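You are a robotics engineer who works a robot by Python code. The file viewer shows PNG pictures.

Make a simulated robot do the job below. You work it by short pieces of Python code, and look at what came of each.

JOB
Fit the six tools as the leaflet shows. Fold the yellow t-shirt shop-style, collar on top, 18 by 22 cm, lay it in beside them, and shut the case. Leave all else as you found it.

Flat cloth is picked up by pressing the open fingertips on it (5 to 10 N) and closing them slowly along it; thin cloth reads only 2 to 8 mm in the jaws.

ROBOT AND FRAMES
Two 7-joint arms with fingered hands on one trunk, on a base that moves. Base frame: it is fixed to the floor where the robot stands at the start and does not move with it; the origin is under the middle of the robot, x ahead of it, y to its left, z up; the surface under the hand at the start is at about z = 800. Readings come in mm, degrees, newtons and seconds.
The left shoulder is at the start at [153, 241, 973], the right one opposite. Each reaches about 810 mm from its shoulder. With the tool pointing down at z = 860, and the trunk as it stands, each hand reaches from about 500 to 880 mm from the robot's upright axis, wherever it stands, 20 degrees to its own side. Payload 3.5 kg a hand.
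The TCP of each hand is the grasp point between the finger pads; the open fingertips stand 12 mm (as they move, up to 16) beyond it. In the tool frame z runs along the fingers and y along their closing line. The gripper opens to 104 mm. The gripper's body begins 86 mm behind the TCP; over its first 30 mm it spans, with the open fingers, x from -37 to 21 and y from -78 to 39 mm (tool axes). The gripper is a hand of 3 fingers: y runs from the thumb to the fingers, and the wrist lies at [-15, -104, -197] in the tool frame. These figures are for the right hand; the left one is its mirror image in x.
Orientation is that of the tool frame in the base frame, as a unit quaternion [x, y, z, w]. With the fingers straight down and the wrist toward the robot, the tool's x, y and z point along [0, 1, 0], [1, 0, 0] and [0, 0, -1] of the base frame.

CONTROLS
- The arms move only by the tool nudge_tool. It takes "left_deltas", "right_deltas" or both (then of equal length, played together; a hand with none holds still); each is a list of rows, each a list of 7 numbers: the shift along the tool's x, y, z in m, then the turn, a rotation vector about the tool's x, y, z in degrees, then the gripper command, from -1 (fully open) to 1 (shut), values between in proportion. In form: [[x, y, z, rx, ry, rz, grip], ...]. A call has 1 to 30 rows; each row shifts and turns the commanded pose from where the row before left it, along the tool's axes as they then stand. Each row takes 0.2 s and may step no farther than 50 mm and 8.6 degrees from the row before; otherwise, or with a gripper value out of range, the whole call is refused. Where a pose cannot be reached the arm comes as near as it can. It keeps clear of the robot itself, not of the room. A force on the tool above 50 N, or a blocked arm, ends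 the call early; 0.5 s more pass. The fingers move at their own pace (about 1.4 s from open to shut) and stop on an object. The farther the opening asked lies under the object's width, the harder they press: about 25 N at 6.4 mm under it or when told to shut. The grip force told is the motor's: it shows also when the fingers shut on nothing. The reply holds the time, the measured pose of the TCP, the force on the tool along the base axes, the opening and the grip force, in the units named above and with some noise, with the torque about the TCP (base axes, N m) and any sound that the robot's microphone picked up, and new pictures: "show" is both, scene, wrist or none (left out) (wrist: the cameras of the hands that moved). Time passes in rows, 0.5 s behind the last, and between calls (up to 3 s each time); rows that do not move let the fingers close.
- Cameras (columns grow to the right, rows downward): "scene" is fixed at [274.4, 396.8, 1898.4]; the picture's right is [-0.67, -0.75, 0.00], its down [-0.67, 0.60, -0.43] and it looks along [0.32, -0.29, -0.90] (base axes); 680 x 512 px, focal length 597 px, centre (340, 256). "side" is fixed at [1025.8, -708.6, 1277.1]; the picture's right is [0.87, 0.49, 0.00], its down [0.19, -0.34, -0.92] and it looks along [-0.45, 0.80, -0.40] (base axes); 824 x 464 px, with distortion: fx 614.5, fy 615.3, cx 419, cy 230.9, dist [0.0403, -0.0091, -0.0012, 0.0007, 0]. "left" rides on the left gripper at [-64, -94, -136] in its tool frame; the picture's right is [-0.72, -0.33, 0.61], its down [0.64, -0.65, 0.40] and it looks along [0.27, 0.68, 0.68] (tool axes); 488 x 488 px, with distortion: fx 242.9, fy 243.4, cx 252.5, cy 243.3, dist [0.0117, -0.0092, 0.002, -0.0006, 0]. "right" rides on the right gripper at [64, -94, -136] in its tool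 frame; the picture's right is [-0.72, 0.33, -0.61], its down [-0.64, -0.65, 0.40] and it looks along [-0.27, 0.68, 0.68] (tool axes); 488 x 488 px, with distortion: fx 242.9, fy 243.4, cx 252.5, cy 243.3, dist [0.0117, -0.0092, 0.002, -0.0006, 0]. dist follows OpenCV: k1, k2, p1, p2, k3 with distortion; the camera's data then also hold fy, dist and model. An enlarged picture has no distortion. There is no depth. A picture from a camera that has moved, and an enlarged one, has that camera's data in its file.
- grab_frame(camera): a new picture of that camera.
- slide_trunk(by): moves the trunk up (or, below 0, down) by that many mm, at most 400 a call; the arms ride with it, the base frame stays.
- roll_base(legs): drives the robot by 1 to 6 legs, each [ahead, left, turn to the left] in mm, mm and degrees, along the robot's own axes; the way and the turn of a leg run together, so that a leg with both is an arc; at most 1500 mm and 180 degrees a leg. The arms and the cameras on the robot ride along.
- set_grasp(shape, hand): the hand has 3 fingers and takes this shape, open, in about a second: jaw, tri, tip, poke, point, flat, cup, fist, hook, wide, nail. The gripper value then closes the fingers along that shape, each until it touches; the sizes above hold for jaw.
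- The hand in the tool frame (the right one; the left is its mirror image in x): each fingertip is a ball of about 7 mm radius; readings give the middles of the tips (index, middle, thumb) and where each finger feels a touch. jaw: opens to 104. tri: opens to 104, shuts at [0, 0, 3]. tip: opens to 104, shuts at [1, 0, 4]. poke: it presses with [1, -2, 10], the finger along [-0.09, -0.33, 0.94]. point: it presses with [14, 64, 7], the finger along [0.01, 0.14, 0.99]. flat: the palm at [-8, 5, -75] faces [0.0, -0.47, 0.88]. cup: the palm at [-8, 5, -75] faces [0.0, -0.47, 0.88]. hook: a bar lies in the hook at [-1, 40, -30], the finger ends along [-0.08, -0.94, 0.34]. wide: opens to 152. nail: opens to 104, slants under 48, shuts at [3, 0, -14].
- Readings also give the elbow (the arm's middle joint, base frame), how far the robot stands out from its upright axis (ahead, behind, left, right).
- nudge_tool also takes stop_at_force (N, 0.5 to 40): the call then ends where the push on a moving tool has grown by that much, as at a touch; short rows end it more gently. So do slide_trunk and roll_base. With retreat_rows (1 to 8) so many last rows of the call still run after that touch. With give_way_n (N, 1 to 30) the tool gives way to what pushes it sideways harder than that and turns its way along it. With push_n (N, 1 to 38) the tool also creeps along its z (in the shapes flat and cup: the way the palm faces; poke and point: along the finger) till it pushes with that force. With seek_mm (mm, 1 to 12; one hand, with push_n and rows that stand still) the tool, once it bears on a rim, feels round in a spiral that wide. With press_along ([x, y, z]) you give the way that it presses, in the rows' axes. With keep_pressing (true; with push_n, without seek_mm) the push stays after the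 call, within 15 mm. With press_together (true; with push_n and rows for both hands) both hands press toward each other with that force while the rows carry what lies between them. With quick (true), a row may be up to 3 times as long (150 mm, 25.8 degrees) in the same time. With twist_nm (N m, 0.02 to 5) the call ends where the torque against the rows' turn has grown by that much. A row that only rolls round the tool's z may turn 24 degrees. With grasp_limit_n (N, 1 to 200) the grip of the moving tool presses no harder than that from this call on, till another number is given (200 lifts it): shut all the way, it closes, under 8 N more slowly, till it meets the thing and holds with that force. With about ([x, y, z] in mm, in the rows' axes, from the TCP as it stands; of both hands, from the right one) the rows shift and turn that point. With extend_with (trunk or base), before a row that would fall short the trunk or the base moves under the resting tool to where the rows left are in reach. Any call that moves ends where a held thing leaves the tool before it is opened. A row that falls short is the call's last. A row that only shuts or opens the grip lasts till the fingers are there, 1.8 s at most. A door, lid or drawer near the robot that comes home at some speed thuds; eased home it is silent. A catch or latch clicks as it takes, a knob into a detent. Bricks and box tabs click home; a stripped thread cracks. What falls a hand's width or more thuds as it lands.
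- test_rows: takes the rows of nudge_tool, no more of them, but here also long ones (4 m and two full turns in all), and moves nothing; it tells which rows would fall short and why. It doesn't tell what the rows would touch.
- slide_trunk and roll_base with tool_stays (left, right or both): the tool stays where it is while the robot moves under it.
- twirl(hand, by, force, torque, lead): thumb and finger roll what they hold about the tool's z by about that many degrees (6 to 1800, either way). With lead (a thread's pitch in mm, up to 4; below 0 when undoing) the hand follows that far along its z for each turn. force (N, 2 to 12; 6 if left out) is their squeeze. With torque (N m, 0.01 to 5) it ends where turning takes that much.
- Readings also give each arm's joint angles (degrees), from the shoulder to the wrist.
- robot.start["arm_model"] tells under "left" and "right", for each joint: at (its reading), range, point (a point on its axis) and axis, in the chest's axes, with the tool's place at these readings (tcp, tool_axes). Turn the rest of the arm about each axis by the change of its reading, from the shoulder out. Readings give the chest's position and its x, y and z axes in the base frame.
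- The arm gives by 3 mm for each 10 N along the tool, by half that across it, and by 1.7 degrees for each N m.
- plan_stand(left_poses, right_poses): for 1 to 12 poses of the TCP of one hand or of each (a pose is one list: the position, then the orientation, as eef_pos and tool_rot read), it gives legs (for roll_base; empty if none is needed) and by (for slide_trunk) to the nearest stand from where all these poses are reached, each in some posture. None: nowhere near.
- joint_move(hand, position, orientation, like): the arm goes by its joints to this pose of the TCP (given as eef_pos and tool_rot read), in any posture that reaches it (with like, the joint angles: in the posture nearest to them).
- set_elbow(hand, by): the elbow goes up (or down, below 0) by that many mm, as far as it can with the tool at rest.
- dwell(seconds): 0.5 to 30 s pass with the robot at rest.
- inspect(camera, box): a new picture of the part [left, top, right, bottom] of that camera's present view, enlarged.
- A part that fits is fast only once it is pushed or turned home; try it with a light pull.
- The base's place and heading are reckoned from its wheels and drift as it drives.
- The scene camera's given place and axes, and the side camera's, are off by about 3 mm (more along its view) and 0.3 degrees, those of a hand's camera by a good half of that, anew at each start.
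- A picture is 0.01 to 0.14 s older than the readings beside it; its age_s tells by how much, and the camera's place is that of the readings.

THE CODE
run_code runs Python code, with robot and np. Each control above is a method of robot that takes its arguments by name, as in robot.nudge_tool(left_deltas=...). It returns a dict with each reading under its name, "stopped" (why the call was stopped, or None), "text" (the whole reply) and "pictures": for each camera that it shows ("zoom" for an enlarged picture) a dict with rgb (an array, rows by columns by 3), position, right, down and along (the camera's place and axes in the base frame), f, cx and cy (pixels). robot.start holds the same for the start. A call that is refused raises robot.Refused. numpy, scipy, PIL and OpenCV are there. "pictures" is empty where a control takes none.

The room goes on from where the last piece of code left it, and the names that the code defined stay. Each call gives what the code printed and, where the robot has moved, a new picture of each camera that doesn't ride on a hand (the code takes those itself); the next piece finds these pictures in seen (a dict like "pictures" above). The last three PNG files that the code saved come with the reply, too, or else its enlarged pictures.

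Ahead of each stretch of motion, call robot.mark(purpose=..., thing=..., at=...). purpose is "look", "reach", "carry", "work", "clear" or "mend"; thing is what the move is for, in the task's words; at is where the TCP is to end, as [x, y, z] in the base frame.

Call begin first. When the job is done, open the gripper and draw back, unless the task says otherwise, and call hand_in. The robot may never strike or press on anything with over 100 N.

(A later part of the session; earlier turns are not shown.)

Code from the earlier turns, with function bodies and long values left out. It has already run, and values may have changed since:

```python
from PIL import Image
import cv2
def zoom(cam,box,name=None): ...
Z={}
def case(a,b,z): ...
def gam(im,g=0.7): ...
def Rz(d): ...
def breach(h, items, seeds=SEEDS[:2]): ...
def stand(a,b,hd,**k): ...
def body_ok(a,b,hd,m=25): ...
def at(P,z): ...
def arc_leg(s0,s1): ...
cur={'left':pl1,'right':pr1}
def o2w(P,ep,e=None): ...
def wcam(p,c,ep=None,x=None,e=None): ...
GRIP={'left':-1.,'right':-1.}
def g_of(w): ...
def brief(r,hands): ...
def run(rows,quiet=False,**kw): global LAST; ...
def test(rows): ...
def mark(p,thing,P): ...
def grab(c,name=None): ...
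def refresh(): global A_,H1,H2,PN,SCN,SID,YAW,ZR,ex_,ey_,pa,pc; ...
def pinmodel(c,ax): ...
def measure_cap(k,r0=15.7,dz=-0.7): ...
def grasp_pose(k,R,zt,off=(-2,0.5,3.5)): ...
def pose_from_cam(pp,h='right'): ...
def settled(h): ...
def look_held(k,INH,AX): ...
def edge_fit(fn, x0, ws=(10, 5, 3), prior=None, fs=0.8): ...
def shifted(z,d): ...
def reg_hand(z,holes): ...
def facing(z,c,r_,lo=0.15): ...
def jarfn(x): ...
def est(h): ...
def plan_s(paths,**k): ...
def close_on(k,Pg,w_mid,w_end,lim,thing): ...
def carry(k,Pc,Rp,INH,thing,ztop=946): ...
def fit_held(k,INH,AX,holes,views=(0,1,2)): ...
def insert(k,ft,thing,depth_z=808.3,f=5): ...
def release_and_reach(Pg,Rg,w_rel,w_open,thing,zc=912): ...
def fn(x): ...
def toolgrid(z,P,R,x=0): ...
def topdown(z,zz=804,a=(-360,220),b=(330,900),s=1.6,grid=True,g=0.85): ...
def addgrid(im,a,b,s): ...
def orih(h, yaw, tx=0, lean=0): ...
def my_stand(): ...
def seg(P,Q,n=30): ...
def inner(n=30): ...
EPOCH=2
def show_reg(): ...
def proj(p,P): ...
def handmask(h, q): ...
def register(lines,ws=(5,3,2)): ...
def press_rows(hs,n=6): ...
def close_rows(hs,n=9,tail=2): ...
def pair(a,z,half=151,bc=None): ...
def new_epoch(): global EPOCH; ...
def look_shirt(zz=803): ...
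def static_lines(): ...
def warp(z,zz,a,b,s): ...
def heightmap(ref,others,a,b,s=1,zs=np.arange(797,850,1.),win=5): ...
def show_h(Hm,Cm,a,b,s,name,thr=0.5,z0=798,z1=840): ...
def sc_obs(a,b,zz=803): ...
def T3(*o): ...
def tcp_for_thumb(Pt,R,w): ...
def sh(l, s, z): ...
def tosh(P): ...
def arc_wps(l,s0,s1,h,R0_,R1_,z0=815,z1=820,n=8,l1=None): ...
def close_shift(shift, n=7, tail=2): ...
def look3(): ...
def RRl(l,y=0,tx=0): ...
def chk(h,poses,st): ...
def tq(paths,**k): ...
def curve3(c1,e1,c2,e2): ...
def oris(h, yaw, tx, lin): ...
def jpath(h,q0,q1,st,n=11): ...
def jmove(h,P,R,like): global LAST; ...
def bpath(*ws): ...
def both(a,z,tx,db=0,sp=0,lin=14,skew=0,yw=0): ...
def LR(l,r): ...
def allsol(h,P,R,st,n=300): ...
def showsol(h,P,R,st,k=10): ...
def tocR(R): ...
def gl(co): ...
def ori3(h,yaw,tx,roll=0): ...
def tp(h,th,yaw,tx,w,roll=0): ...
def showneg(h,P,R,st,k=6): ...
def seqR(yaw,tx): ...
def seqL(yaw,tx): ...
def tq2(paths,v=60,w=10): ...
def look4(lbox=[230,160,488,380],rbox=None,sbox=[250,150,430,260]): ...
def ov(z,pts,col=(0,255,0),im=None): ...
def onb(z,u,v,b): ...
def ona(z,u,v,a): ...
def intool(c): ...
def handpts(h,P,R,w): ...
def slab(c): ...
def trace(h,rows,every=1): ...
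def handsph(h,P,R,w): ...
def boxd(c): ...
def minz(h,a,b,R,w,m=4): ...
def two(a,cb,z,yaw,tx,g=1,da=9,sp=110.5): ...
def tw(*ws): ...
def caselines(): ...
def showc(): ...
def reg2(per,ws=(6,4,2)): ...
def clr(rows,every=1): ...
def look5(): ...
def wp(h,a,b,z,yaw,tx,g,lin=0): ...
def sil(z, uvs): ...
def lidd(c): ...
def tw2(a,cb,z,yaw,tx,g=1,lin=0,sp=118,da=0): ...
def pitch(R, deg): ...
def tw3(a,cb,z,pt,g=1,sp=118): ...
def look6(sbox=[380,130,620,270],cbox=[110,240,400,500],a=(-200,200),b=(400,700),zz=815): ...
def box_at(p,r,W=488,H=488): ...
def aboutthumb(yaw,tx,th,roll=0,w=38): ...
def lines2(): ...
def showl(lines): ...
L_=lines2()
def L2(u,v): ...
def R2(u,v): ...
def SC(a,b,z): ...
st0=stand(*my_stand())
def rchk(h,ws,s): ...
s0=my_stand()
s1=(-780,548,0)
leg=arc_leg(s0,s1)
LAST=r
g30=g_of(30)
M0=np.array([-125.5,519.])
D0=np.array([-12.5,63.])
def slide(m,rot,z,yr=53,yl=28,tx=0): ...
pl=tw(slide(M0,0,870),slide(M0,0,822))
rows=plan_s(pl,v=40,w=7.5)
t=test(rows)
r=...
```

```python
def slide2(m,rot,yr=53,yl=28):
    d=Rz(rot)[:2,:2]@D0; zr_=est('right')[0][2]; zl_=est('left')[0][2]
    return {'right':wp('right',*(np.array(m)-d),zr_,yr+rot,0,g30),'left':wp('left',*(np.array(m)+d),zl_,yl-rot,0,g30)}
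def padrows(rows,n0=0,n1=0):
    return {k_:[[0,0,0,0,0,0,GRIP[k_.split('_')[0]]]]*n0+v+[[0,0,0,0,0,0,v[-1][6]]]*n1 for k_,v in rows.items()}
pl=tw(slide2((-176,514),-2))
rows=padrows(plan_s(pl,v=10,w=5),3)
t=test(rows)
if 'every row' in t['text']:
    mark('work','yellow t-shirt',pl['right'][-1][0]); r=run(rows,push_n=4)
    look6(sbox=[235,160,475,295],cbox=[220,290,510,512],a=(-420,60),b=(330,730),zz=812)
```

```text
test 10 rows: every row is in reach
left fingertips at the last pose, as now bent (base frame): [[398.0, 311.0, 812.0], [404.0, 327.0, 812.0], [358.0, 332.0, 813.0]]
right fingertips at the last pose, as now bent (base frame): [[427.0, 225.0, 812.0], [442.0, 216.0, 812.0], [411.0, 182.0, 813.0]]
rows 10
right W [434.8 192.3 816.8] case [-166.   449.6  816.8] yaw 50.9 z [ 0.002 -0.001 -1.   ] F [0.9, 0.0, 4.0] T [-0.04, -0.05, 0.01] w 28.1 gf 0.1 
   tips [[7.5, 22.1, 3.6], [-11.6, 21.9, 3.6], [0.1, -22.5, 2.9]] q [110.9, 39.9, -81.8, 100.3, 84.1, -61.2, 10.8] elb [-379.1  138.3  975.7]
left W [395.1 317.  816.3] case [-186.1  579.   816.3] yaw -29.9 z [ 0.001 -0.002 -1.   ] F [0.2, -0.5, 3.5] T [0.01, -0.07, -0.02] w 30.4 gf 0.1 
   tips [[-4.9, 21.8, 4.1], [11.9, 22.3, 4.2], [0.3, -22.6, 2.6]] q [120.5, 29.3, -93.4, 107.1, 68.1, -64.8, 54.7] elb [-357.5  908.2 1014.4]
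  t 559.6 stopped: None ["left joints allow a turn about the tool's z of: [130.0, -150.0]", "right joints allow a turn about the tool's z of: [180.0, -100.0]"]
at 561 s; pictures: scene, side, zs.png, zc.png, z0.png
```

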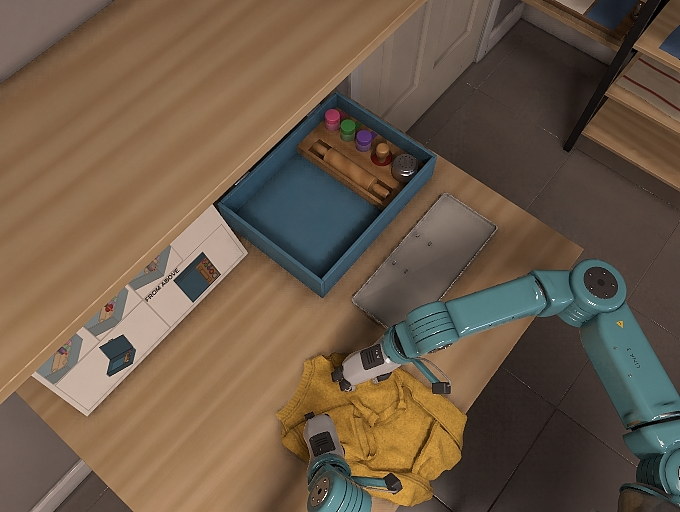

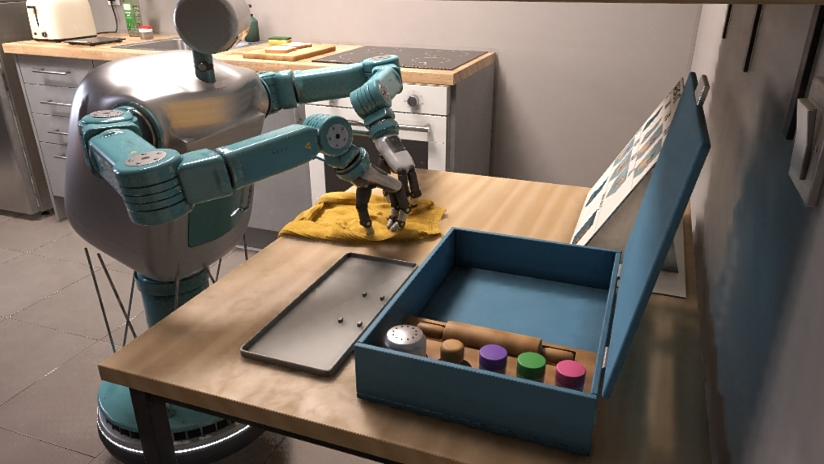

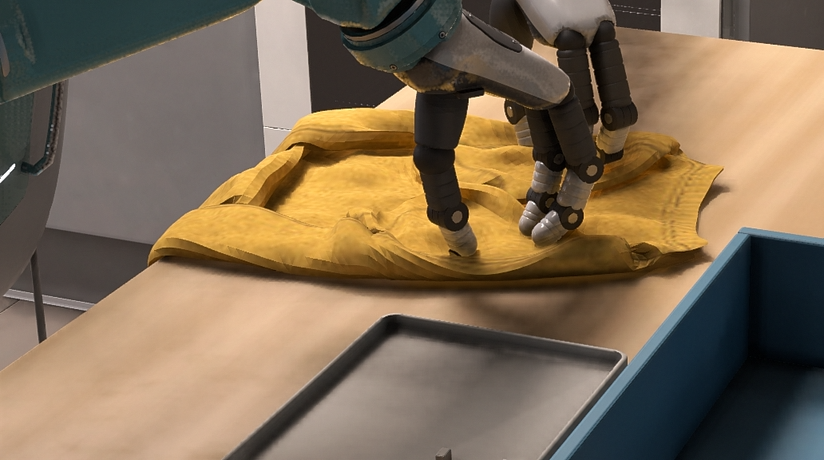

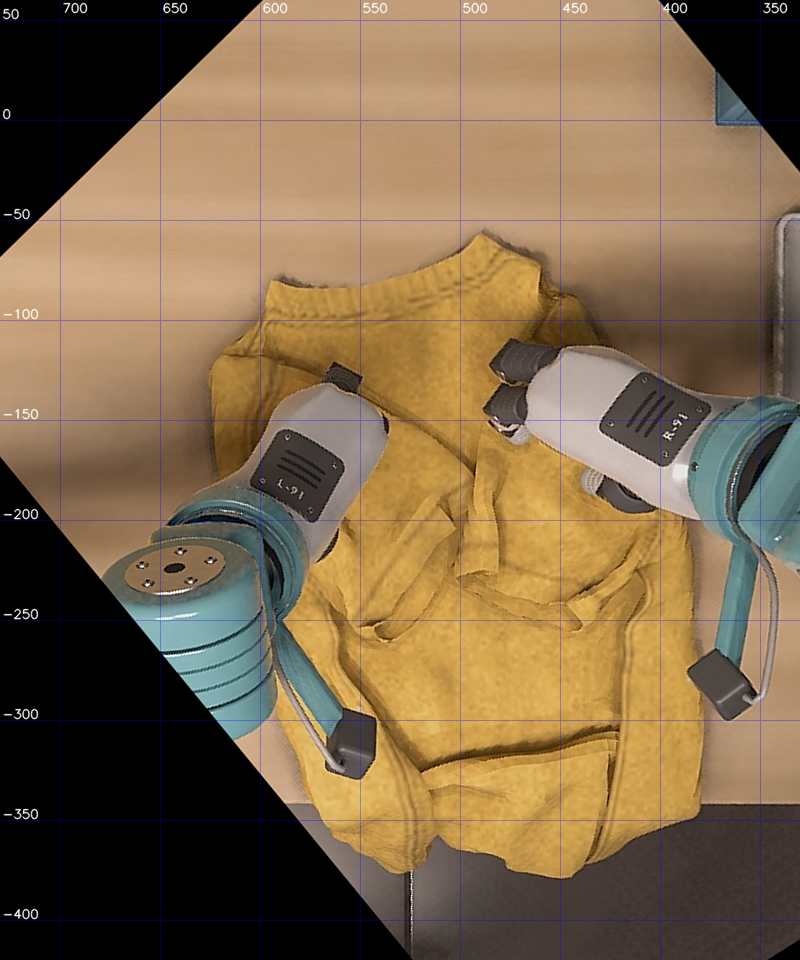

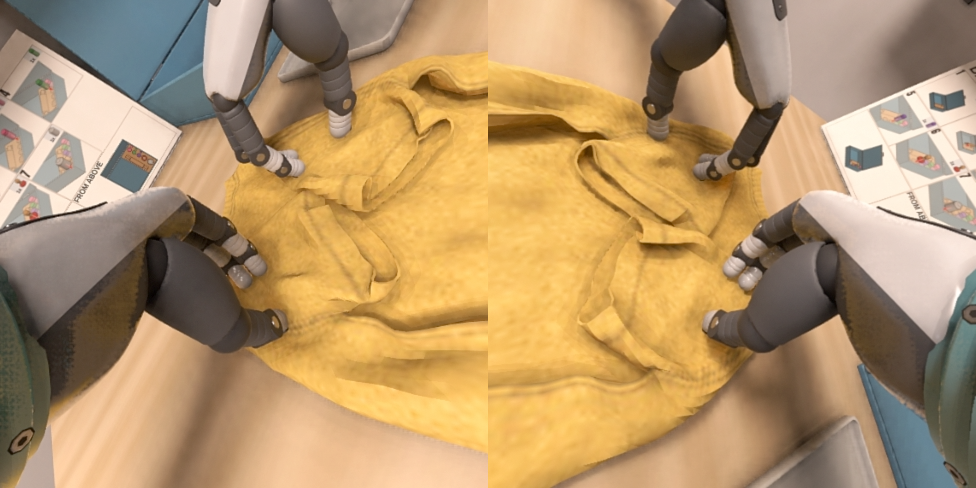

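```python
pl=tw(slide2((-212,524),-8),slide2((-238,538),-13))
rows=plan_s(pl,v=12,w=5,fillet=15)
t=test(rows)
if 'every row' in t['text']:
    mark('work','yellow t-shirt',pl['right'][-1][0]); r=run(rows,push_n=4)
    look6(sbox=[200,160,440,295],cbox=[260,290,550,512],a=(-420,60),b=(330,730),zz=812)
```

```text
test 8 rows: every row is in reach
left fingertips at the last pose, as now bent (base frame): [[341.0, 322.0, 809.0], [350.0, 337.0, 809.0], [306.0, 351.0, 810.0]]
right fingertips at the last pose, as now bent (base frame): [[354.0, 233.0, 810.0], [365.0, 222.0, 810.0], [330.0, 194.0, 811.0]]
rows 8
right W [357.4 205.3 815.7] case [-240.5  474.4  815.7] yaw 39.8 z [ 0.  0. -1.] F [1.3, 0.8, 3.5] T [-0.01, -0.03, 0.03] w 30.3 gf 0.1 
   tips [[5.1, 21.0, 3.9], [-11.6, 21.9, 3.6], [0.0, -22.6, 3.7]] q [112.0, 41.6, -82.5, 121.6, 69.3, -68.5, 43.9] elb [-384.5  126.6  980.6]
left W [342.  331.9 815.8] case [-236.3  601.9  815.8] yaw -41.0 z [ 0.    -0.006 -1.   ] F [0.9, -0.9, 3.2] T [0.02, 0.01, 0.0] w 31.3 gf 0.0 
   tips [[-5.9, 22.3, 3.7], [12.1, 23.1, 3.7], [0.3, -22.6, 2.6]] q [119.9, 38.4, -91.8, 119.2, 71.4, -61.9, 46.3] elb [-380.9  951.3 1008.8]
  t 562.8 stopped: None ["left joints allow a turn about the tool's z of: [190.0, -170.0]", "right joints allow a turn about the tool's z of: [170.0, -190.0]"]
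at 565 s; pictures: scene, side, zs.png, zc.png, z0.png
```

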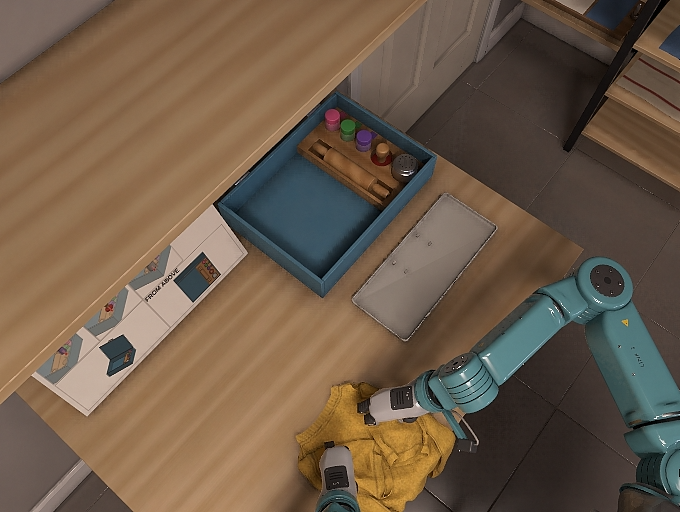

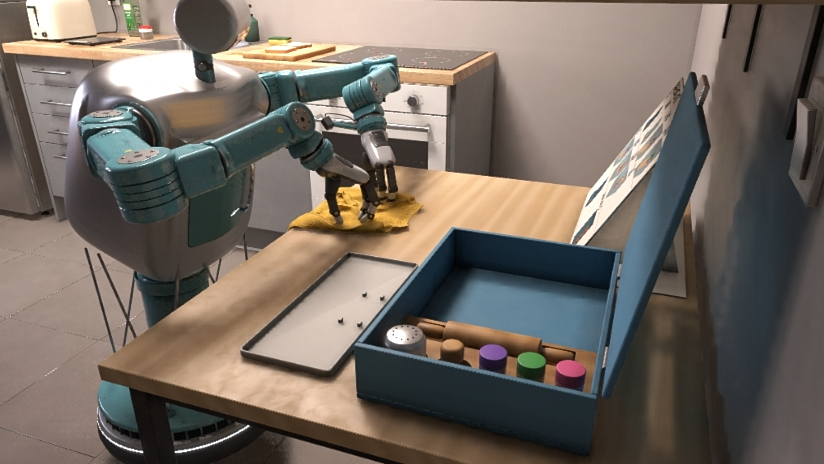

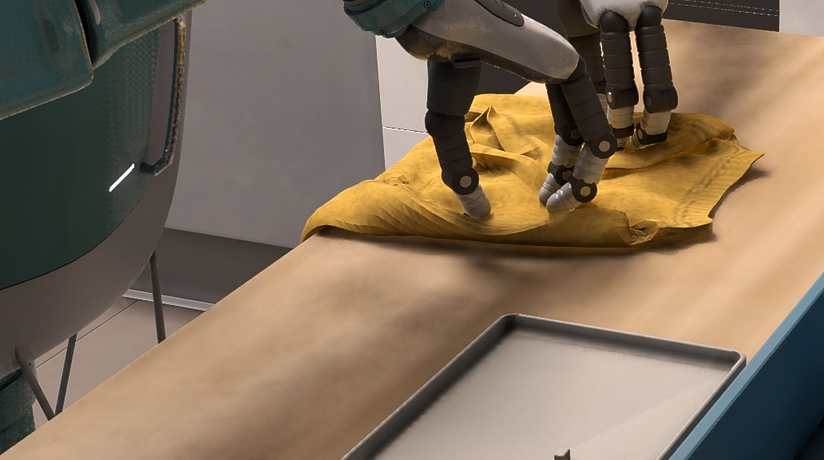

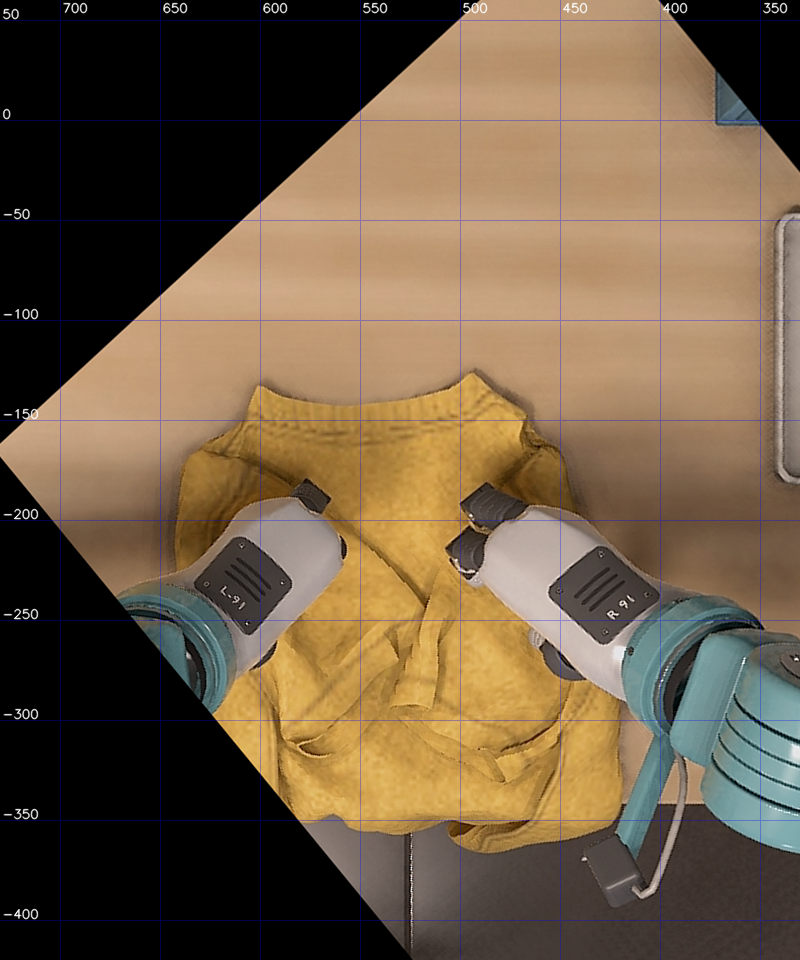

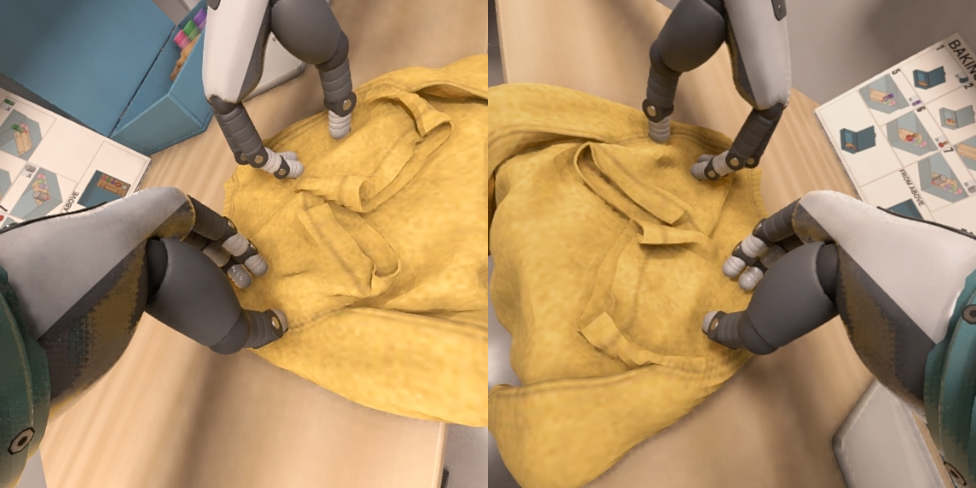

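```python
pl=tw(slide2((-150,539),-16),slide2((-4,540),-16))
rows=plan_s(pl,v=14,w=5,fillet=15)
t=test(rows)
if 'every row' in t['text']:
    mark('work','yellow t-shirt',pl['right'][-1][0]); r=run(rows,push_n=4)
    look6(sbox=[255,160,565,295],cbox=[150,270,480,512],a=(-380,140),b=(330,730),zz=812)
```

```text
test 19 rows: every row is in reach
left fingertips at the last pose, as now bent (base frame): [[569.0, 368.0, 809.0], [581.0, 380.0, 809.0], [545.0, 391.0, 810.0]]
right fingertips at the last pose, as now bent (base frame): [[582.0, 275.0, 809.0], [594.0, 263.0, 809.0], [556.0, 238.0, 810.0]]
rows 19
right W [584.  242.5 816.4] case [-10.9 476.4 816.4] yaw 37.1 z [-0.006  0.006 -1.   ] F [-1.3, 0.4, 2.9] T [0.01, -0.01, 0.02] w 17.3 gf 0.3 
   tips [[5.8, 14.6, 4.2], [-10.8, 13.4, 3.4], [-0.4, -15.8, 3.3]] q [110.3, 11.8, -75.9, 46.2, 82.2, -62.1, -4.0] elb [-328.   273.3  976.6]
left W [575.8 368.5 814.5] case [4.000e-01 6.021e+02 8.145e+02] yaw -44.2 z [-0.003  0.001 -1.   ] F [-1.9, 0.3, 4.5] T [0.0, -0.03, -0.01] w 22.8 gf 0.7 
   tips [[-5.3, 14.1, 3.5], [11.1, 16.7, 2.6], [0.2, -19.0, 2.9]] q [113.1, 2.4, -79.2, 26.5, 94.8, -61.7, -23.2] elb [-329.5  772.7  986. ]
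  t 568.9 stopped: None ["left joints allow a turn about the tool's z of: [0.0, -70.0]", "right joints allow a turn about the tool's z of: [80.0, -20.0]"]
at 569 s; pictures: scene, side, zs.png, zc.png, z0.png
```

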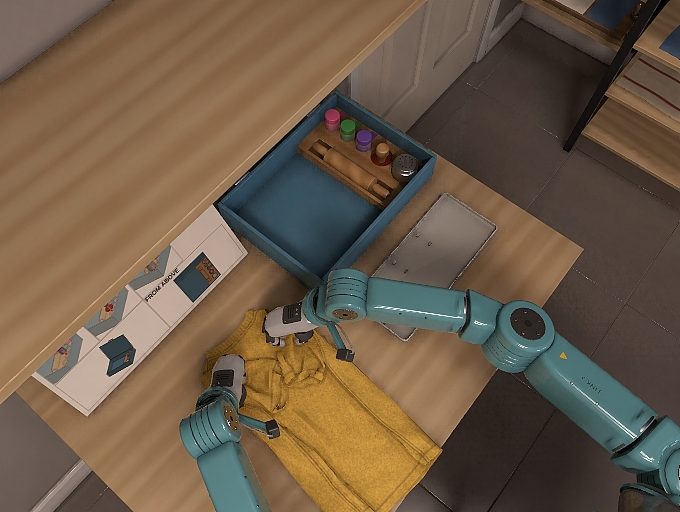

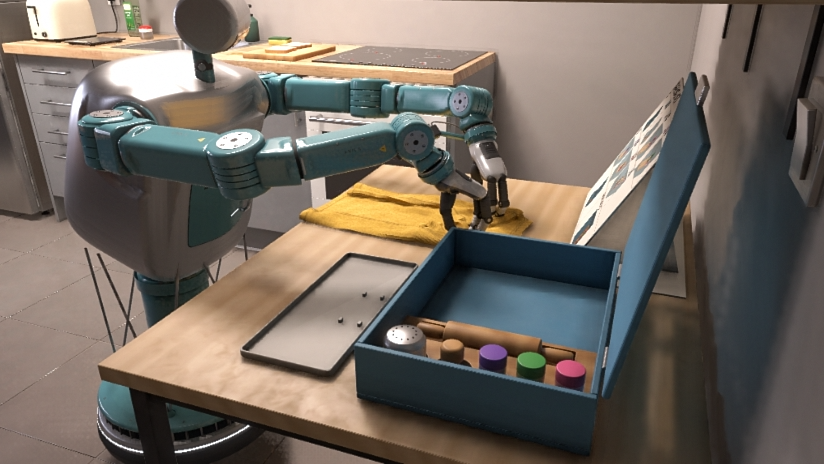

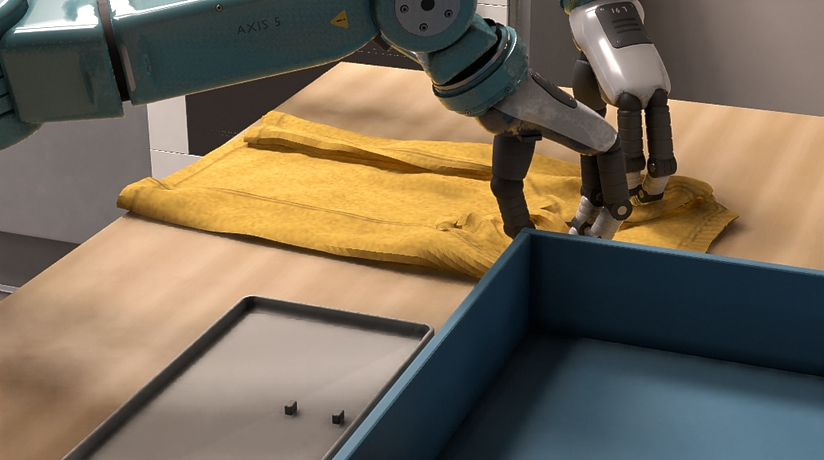

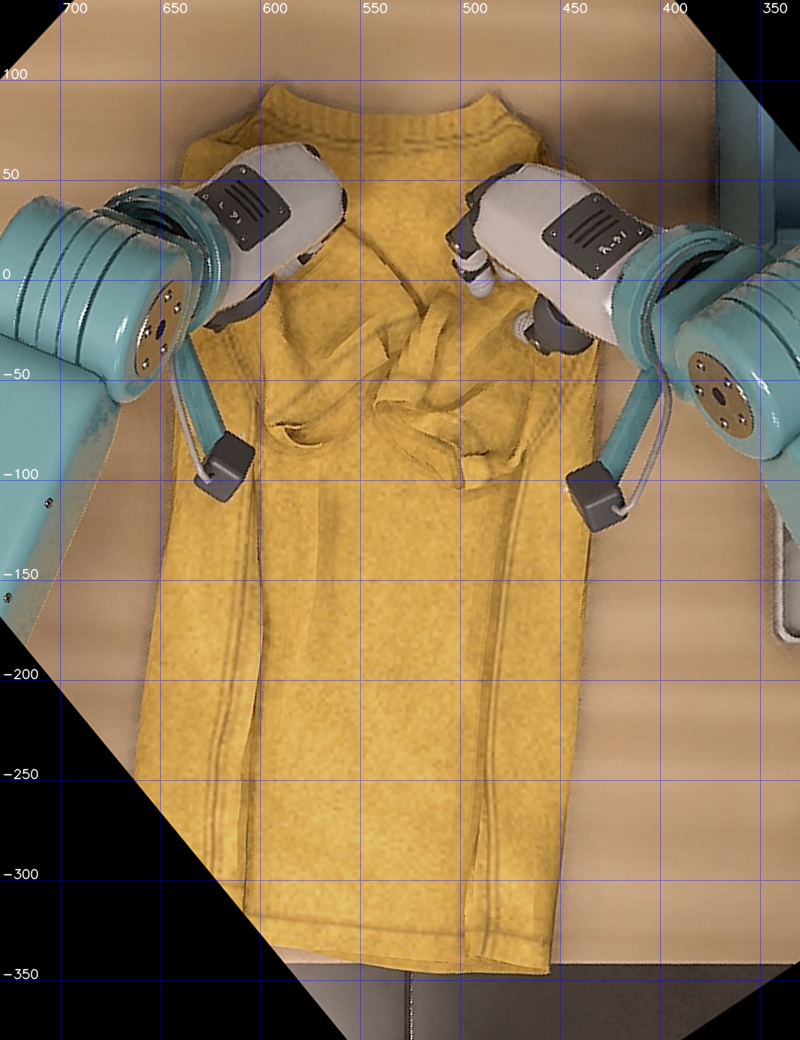

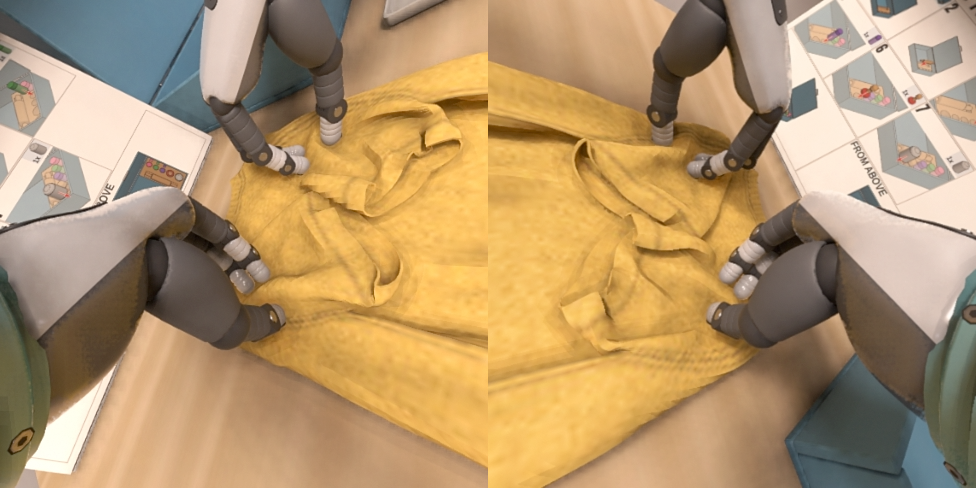

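```python
pl={'right':[wp('right',-11,476,835,37,0,g_of(24)),wp('right',-40,455,875,37,5,g_of(36)),wp('right',-120,420,885,37,8,g_of(40))],
    'left':[wp('left',0,602,833,44,0,g_of(28)),wp('left',-30,625,875,40,5,g_of(36)),wp('left',-105,660,885,35,8,g_of(40))]}
rows=plan_s(pl,v=25,w=7,fillet=15); t=test(rows); clr(rows,every=3)
if 'every row' in t['text']:
    mark('reach','sleeves of the yellow t-shirt',pl['left'][-1][0]); r=run(rows)
    look6(sbox=[400,175,550,260],cbox=[180,285,380,470],a=(-170,120),b=(400,680),zz=812)
    Image.fromarray(topdown(Z['sc'],812,a=(-170,120),b=(400,680),s=3.4)).save('zc.png')
```

```text
test 8 rows: every row is in reach
left fingertips at the last pose, as now bent (base frame): [[457.0, 408.0, 882.0], [466.0, 423.0, 882.0], [429.0, 428.0, 877.0]]
right fingertips at the last pose, as now bent (base frame): [[480.0, 195.0, 879.0], [491.0, 182.0, 880.0], [463.0, 169.0, 876.0]]
0 r [-11.0, 476.0, 829.0] 80.4 l [-0.0, 602.0, 827.0] 187.0 between 38
3 r [-51.0, 450.0, 876.0] 80.9 l [-40.0, 630.0, 876.0] 221.5 between 95
6 r [-112.0, 423.0, 884.0] 95.5 l [-98.0, 657.0, 884.0] 260.2 between 152
7 r [-120.0, 420.0, 885.0] 99.7 l [-105.0, 660.0, 885.0] 265.7 between 159
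rows 8
right W [484.7 171.3 881.5] case [-120.   421.3  881.5] yaw 37.0 z [ 0.114  0.082 -0.99 ] F [0.1, -0.1, -0.2] T [0.01, 0.02, 0.01] w 40.0 gf 0.1 
   tips [[5.6, 25.9, 4.1], [-10.2, 26.0, 4.2], [0.1, -27.9, 3.3]] q [111.6, 42.1, -73.0, 97.9, 77.1, -64.0, 20.3] elb [-387.4  126.3  979.9]
left W [463.7 410.7 885.1] case [-103.9  661.   885.1] yaw -35.2 z [ 0.11  -0.078 -0.991] F [-0.2, -0.1, -0.3] T [-0.02, 0.0, 0.03] w 39.9 gf 0.1 
   tips [[-6.3, 27.2, 3.7], [11.1, 26.8, 4.0], [-0.1, -27.4, 2.6]] q [119.3, 39.3, -83.4, 93.4, 80.3, -59.0, 22.8] elb [-381.4  955.4 1010.8]
  t 571.0 stopped: None ["left joints allow a turn about the tool's z of: [80.0, -140.0]", "right joints allow a turn about the tool's z of: [160.0, -90.0]"]
at 571 s; pictures: scene, side, zs.png, z0.png, zc.png
```

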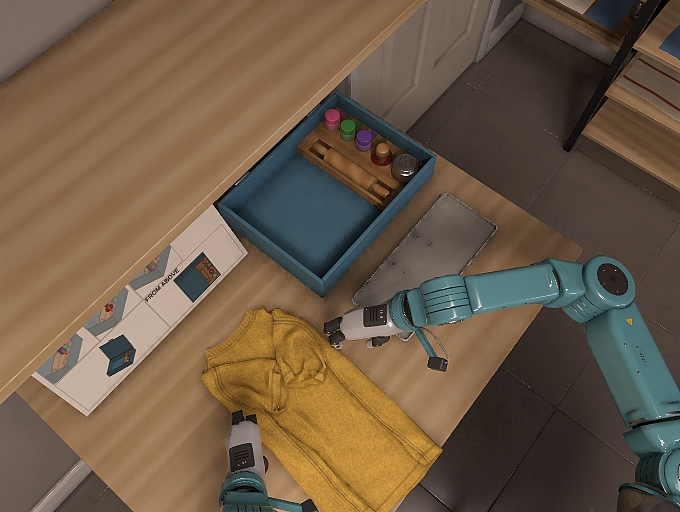

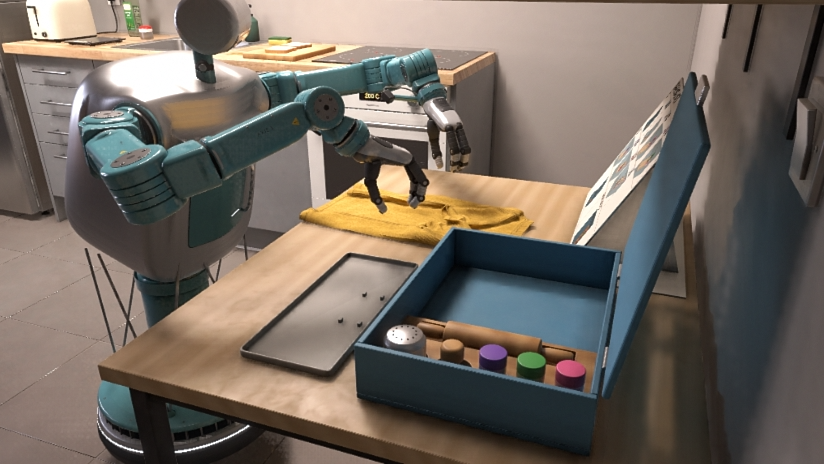

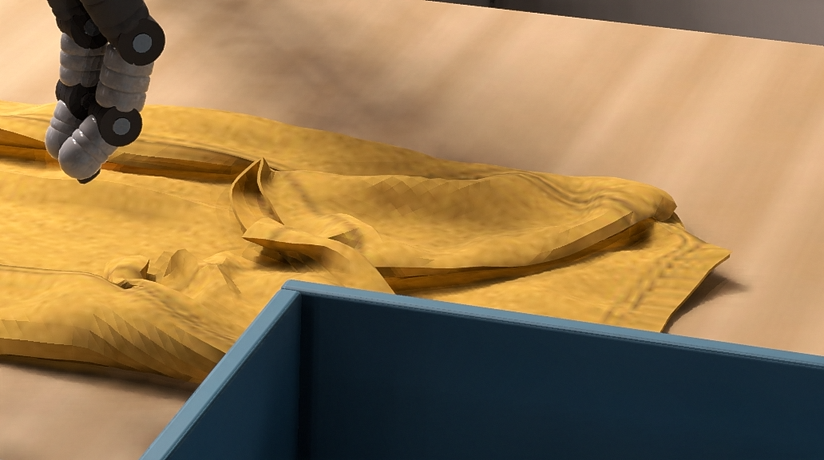

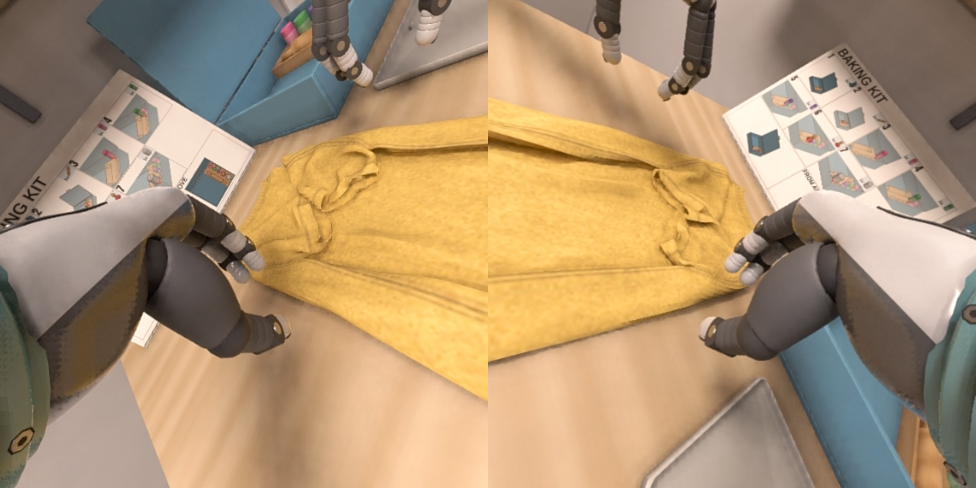

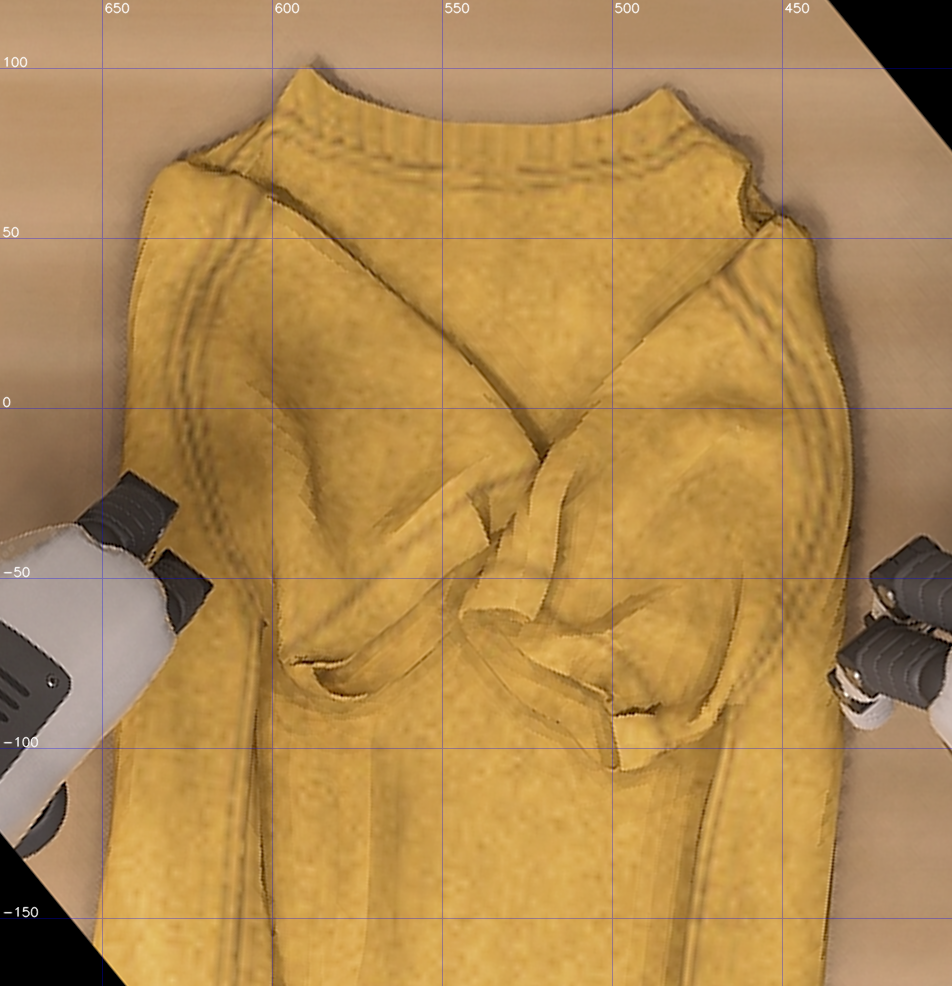

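```python
zl=zoom('left',[275,135,405,265]); zr=zoom('right',[135,150,265,280])
Z['l2']=wcam(zl,'left'); Z['r2']=wcam(zr,'right')
Image.fromarray(np.hstack([cv2.resize(gam(zl['rgb'],1.2),(800,800),interpolation=cv2.INTER_CUBIC),cv2.resize(gam(zr['rgb'],1.2),(800,800),interpolation=cv2.INTER_CUBIC)])).save('z0.png')
H_,C_=heightmap(Z['sc'],[Z['l2'],Z['r2'],Z['s']],(-130,60),(430,650),s=2,zs=np.arange(798,840,1.),win=3)
show_h(H_,C_,(-130,60),(430,650),2,'hm.png',z0=798,z1=830)
im=Image.open('hm.png'); im.resize((im.width*2,im.height*2),Image.NEAREST).save('hm.png')
```

```text
at 571 s; pictures: z0.png, hm.png
```

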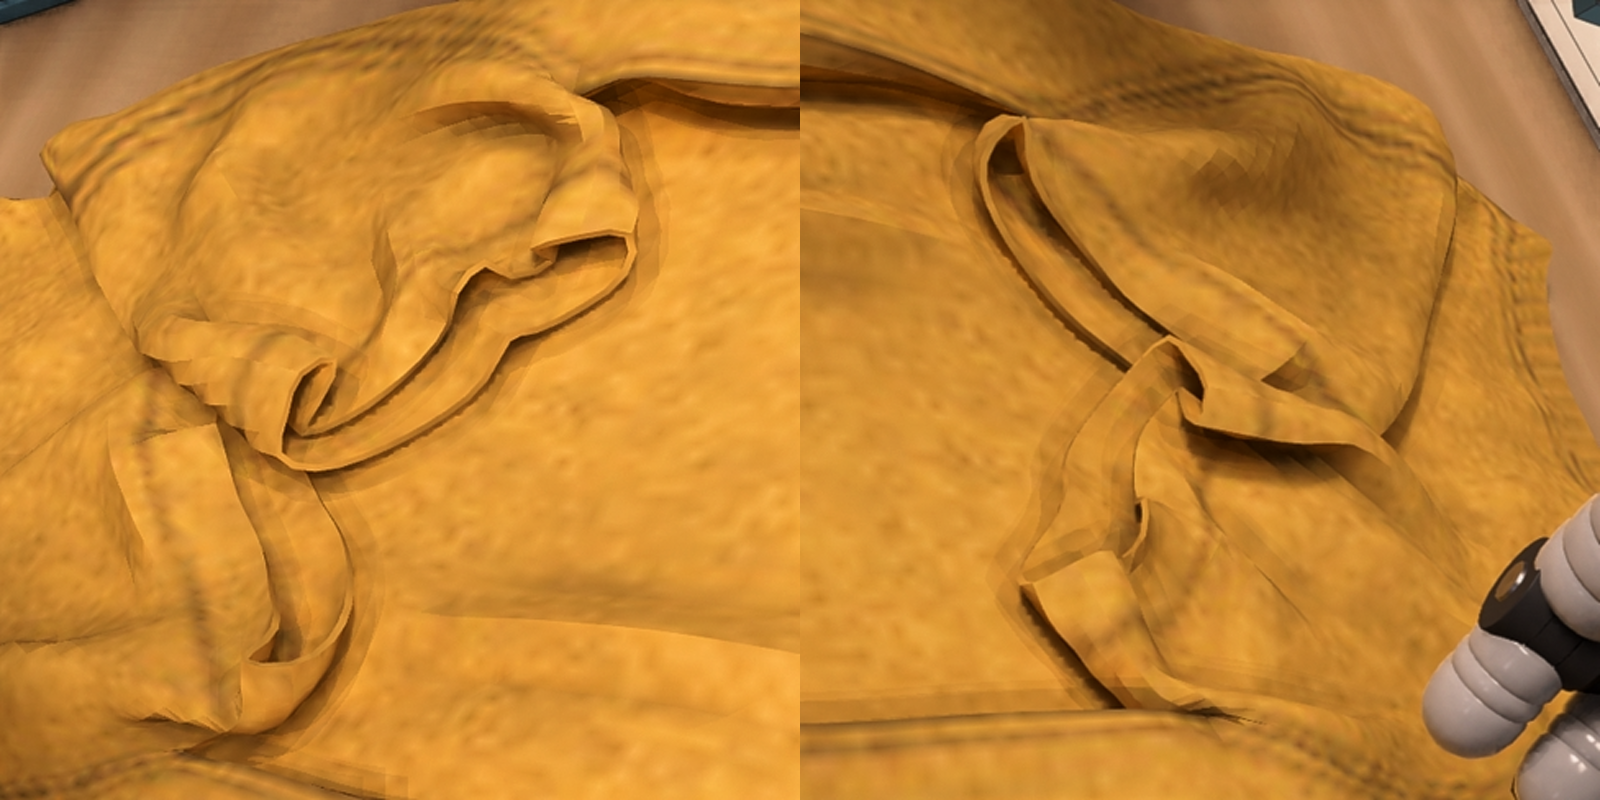

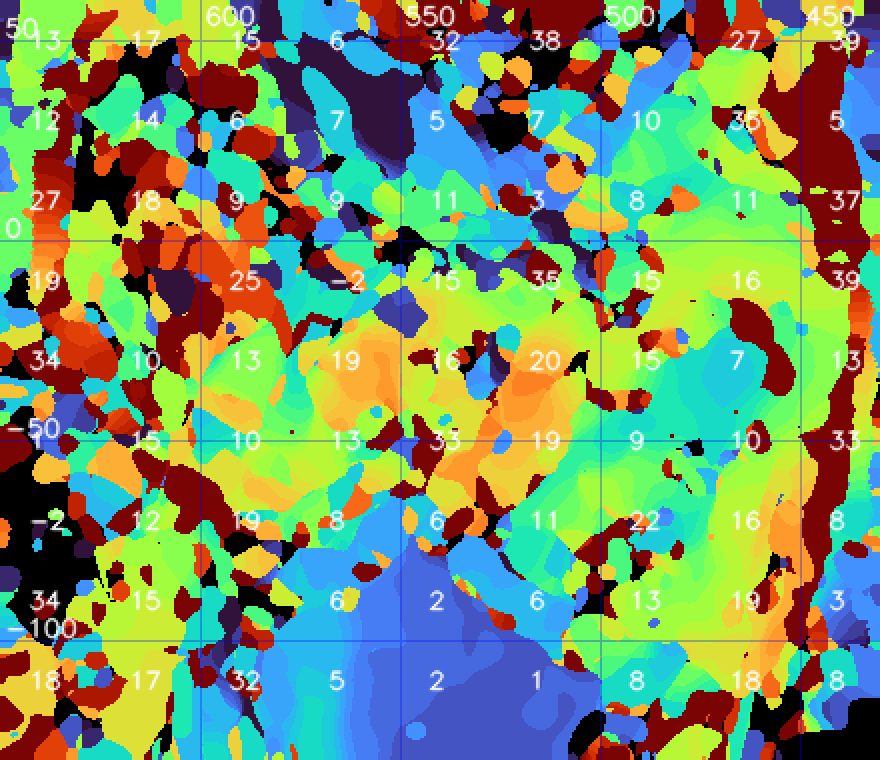

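```python
Z['sc2']=Z['sc']
def SC(a,b,z=812): uv=proj(Z['sc2'],case(a,b,z))[0]; return (Z['sc2'],*uv)
print('L cuff apex',T3(L2(247,658),R2(1022,117),SC(-75,595)))
print('R cuff corner',T3(L2(633,235),R2(1025,585),SC(-106,498)))
print('R cuff top',T3(L2(535,250),R2(1110,550),SC(-91,500)))
print('R armpit',T3(L2(580,95),R2(1215,712),SC(-88,466)))
g34=g_of(34)
pl={'right':[wp('right',-108,460,872,22,7,g34),wp('right',-99,488,846,10,6,g34)],
    'left':[wp('left',-230,590,885,58,12,g34),wp('left',-291,496,852,75,14,g34)]}
rows=plan_s(pl,v=35,w=7); t=test(rows); clr(rows,every=3)
if 'every row' in t['text']:
    mark('reach','right sleeve and side of the yellow t-shirt',pl['right'][-1][0]); r=run(rows)
    look6(sbox=[290,170,480,277],cbox=[250,340,460,512],a=(-360,-50),b=(400,680),zz=812)
    Image.fromarray(topdown(Z['sc'],812,a=(-360,-50),b=(400,680),s=3)).save('zc.png')
```

```text
L cuff apex (array([-77.9, 592.9, 821.4]), [2.7, 1.2, 3.0])
R cuff corner (array([-106.9,  498.5,  810.1]), [0.7, 2.0, 1.4])
R cuff top (array([-92.1, 501.6, 813.5]), [0.4, 1.3, 1.4])
R armpit (array([-88.9, 468.2, 816.4]), [1.0, 1.0, 1.3])
test 9 rows: every row is in reach
left fingertips at the last pose, as now bent (base frame): [[297.0, 196.0, 852.0], [312.0, 204.0, 852.0], [280.0, 247.0, 840.0]]
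right fingertips at the last pose, as now bent (base frame): [[505.0, 264.0, 845.0], [511.0, 248.0, 845.0], [456.0, 240.0, 840.0]]
0 r [-118.0, 426.0, 880.0] 99.8 l [-120.0, 653.0, 884.0] 262.4 between 145
3 r [-110.0, 453.0, 873.0] 106.5 l [-208.0, 602.0, 885.0] 267.4 between 92
6 r [-102.0, 479.0, 855.0] 113.6 l [-271.0, 527.0, 863.0] 268.5 between 3
8 r [-99.0, 488.0, 846.0] 116.8 l [-291.0, 496.0, 852.0] 276.0 between 33
rows 9
right W [496.3 238.7 846.1] case [-98.2 486.1 846.1] yaw 10.1 z [ 0.107  0.017 -0.994] F [-0.6, 0.0, -0.1] T [0.02, 0.05, -0.01] w 35.4 gf 0.1 
   tips [[6.0, 24.6, 3.9], [-10.5, 25.1, 4.3], [-0.3, -25.6, 2.8]] q [113.5, 25.1, -81.2, 93.7, 55.0, -76.6, 60.1] elb [-344.3  203.3  985.6]
left W [303.7 217.1 849.2] case [-291.7  494.3  849.2] yaw -74.7 z [ 0.068 -0.233 -0.97 ] F [-1.2, -1.1, -0.8] T [0.0, 0.01, -0.03] w 33.6 gf 0.1 
   tips [[-6.0, 23.8, 3.8], [10.9, 25.7, 4.1], [0.0, -24.5, 2.7]] q [112.9, 30.7, -82.5, 118.4, 80.2, -47.3, 17.9] elb [-355.2  915.8  984. ]
  t 573.2 stopped: None ["left joints allow a turn about the tool's z of: [70.0, -130.0]", "right joints allow a turn about the tool's z of: [100.0, -100.0]"]
at 573 s; pictures: scene, side, zs.png, z0.png, zc.png
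```

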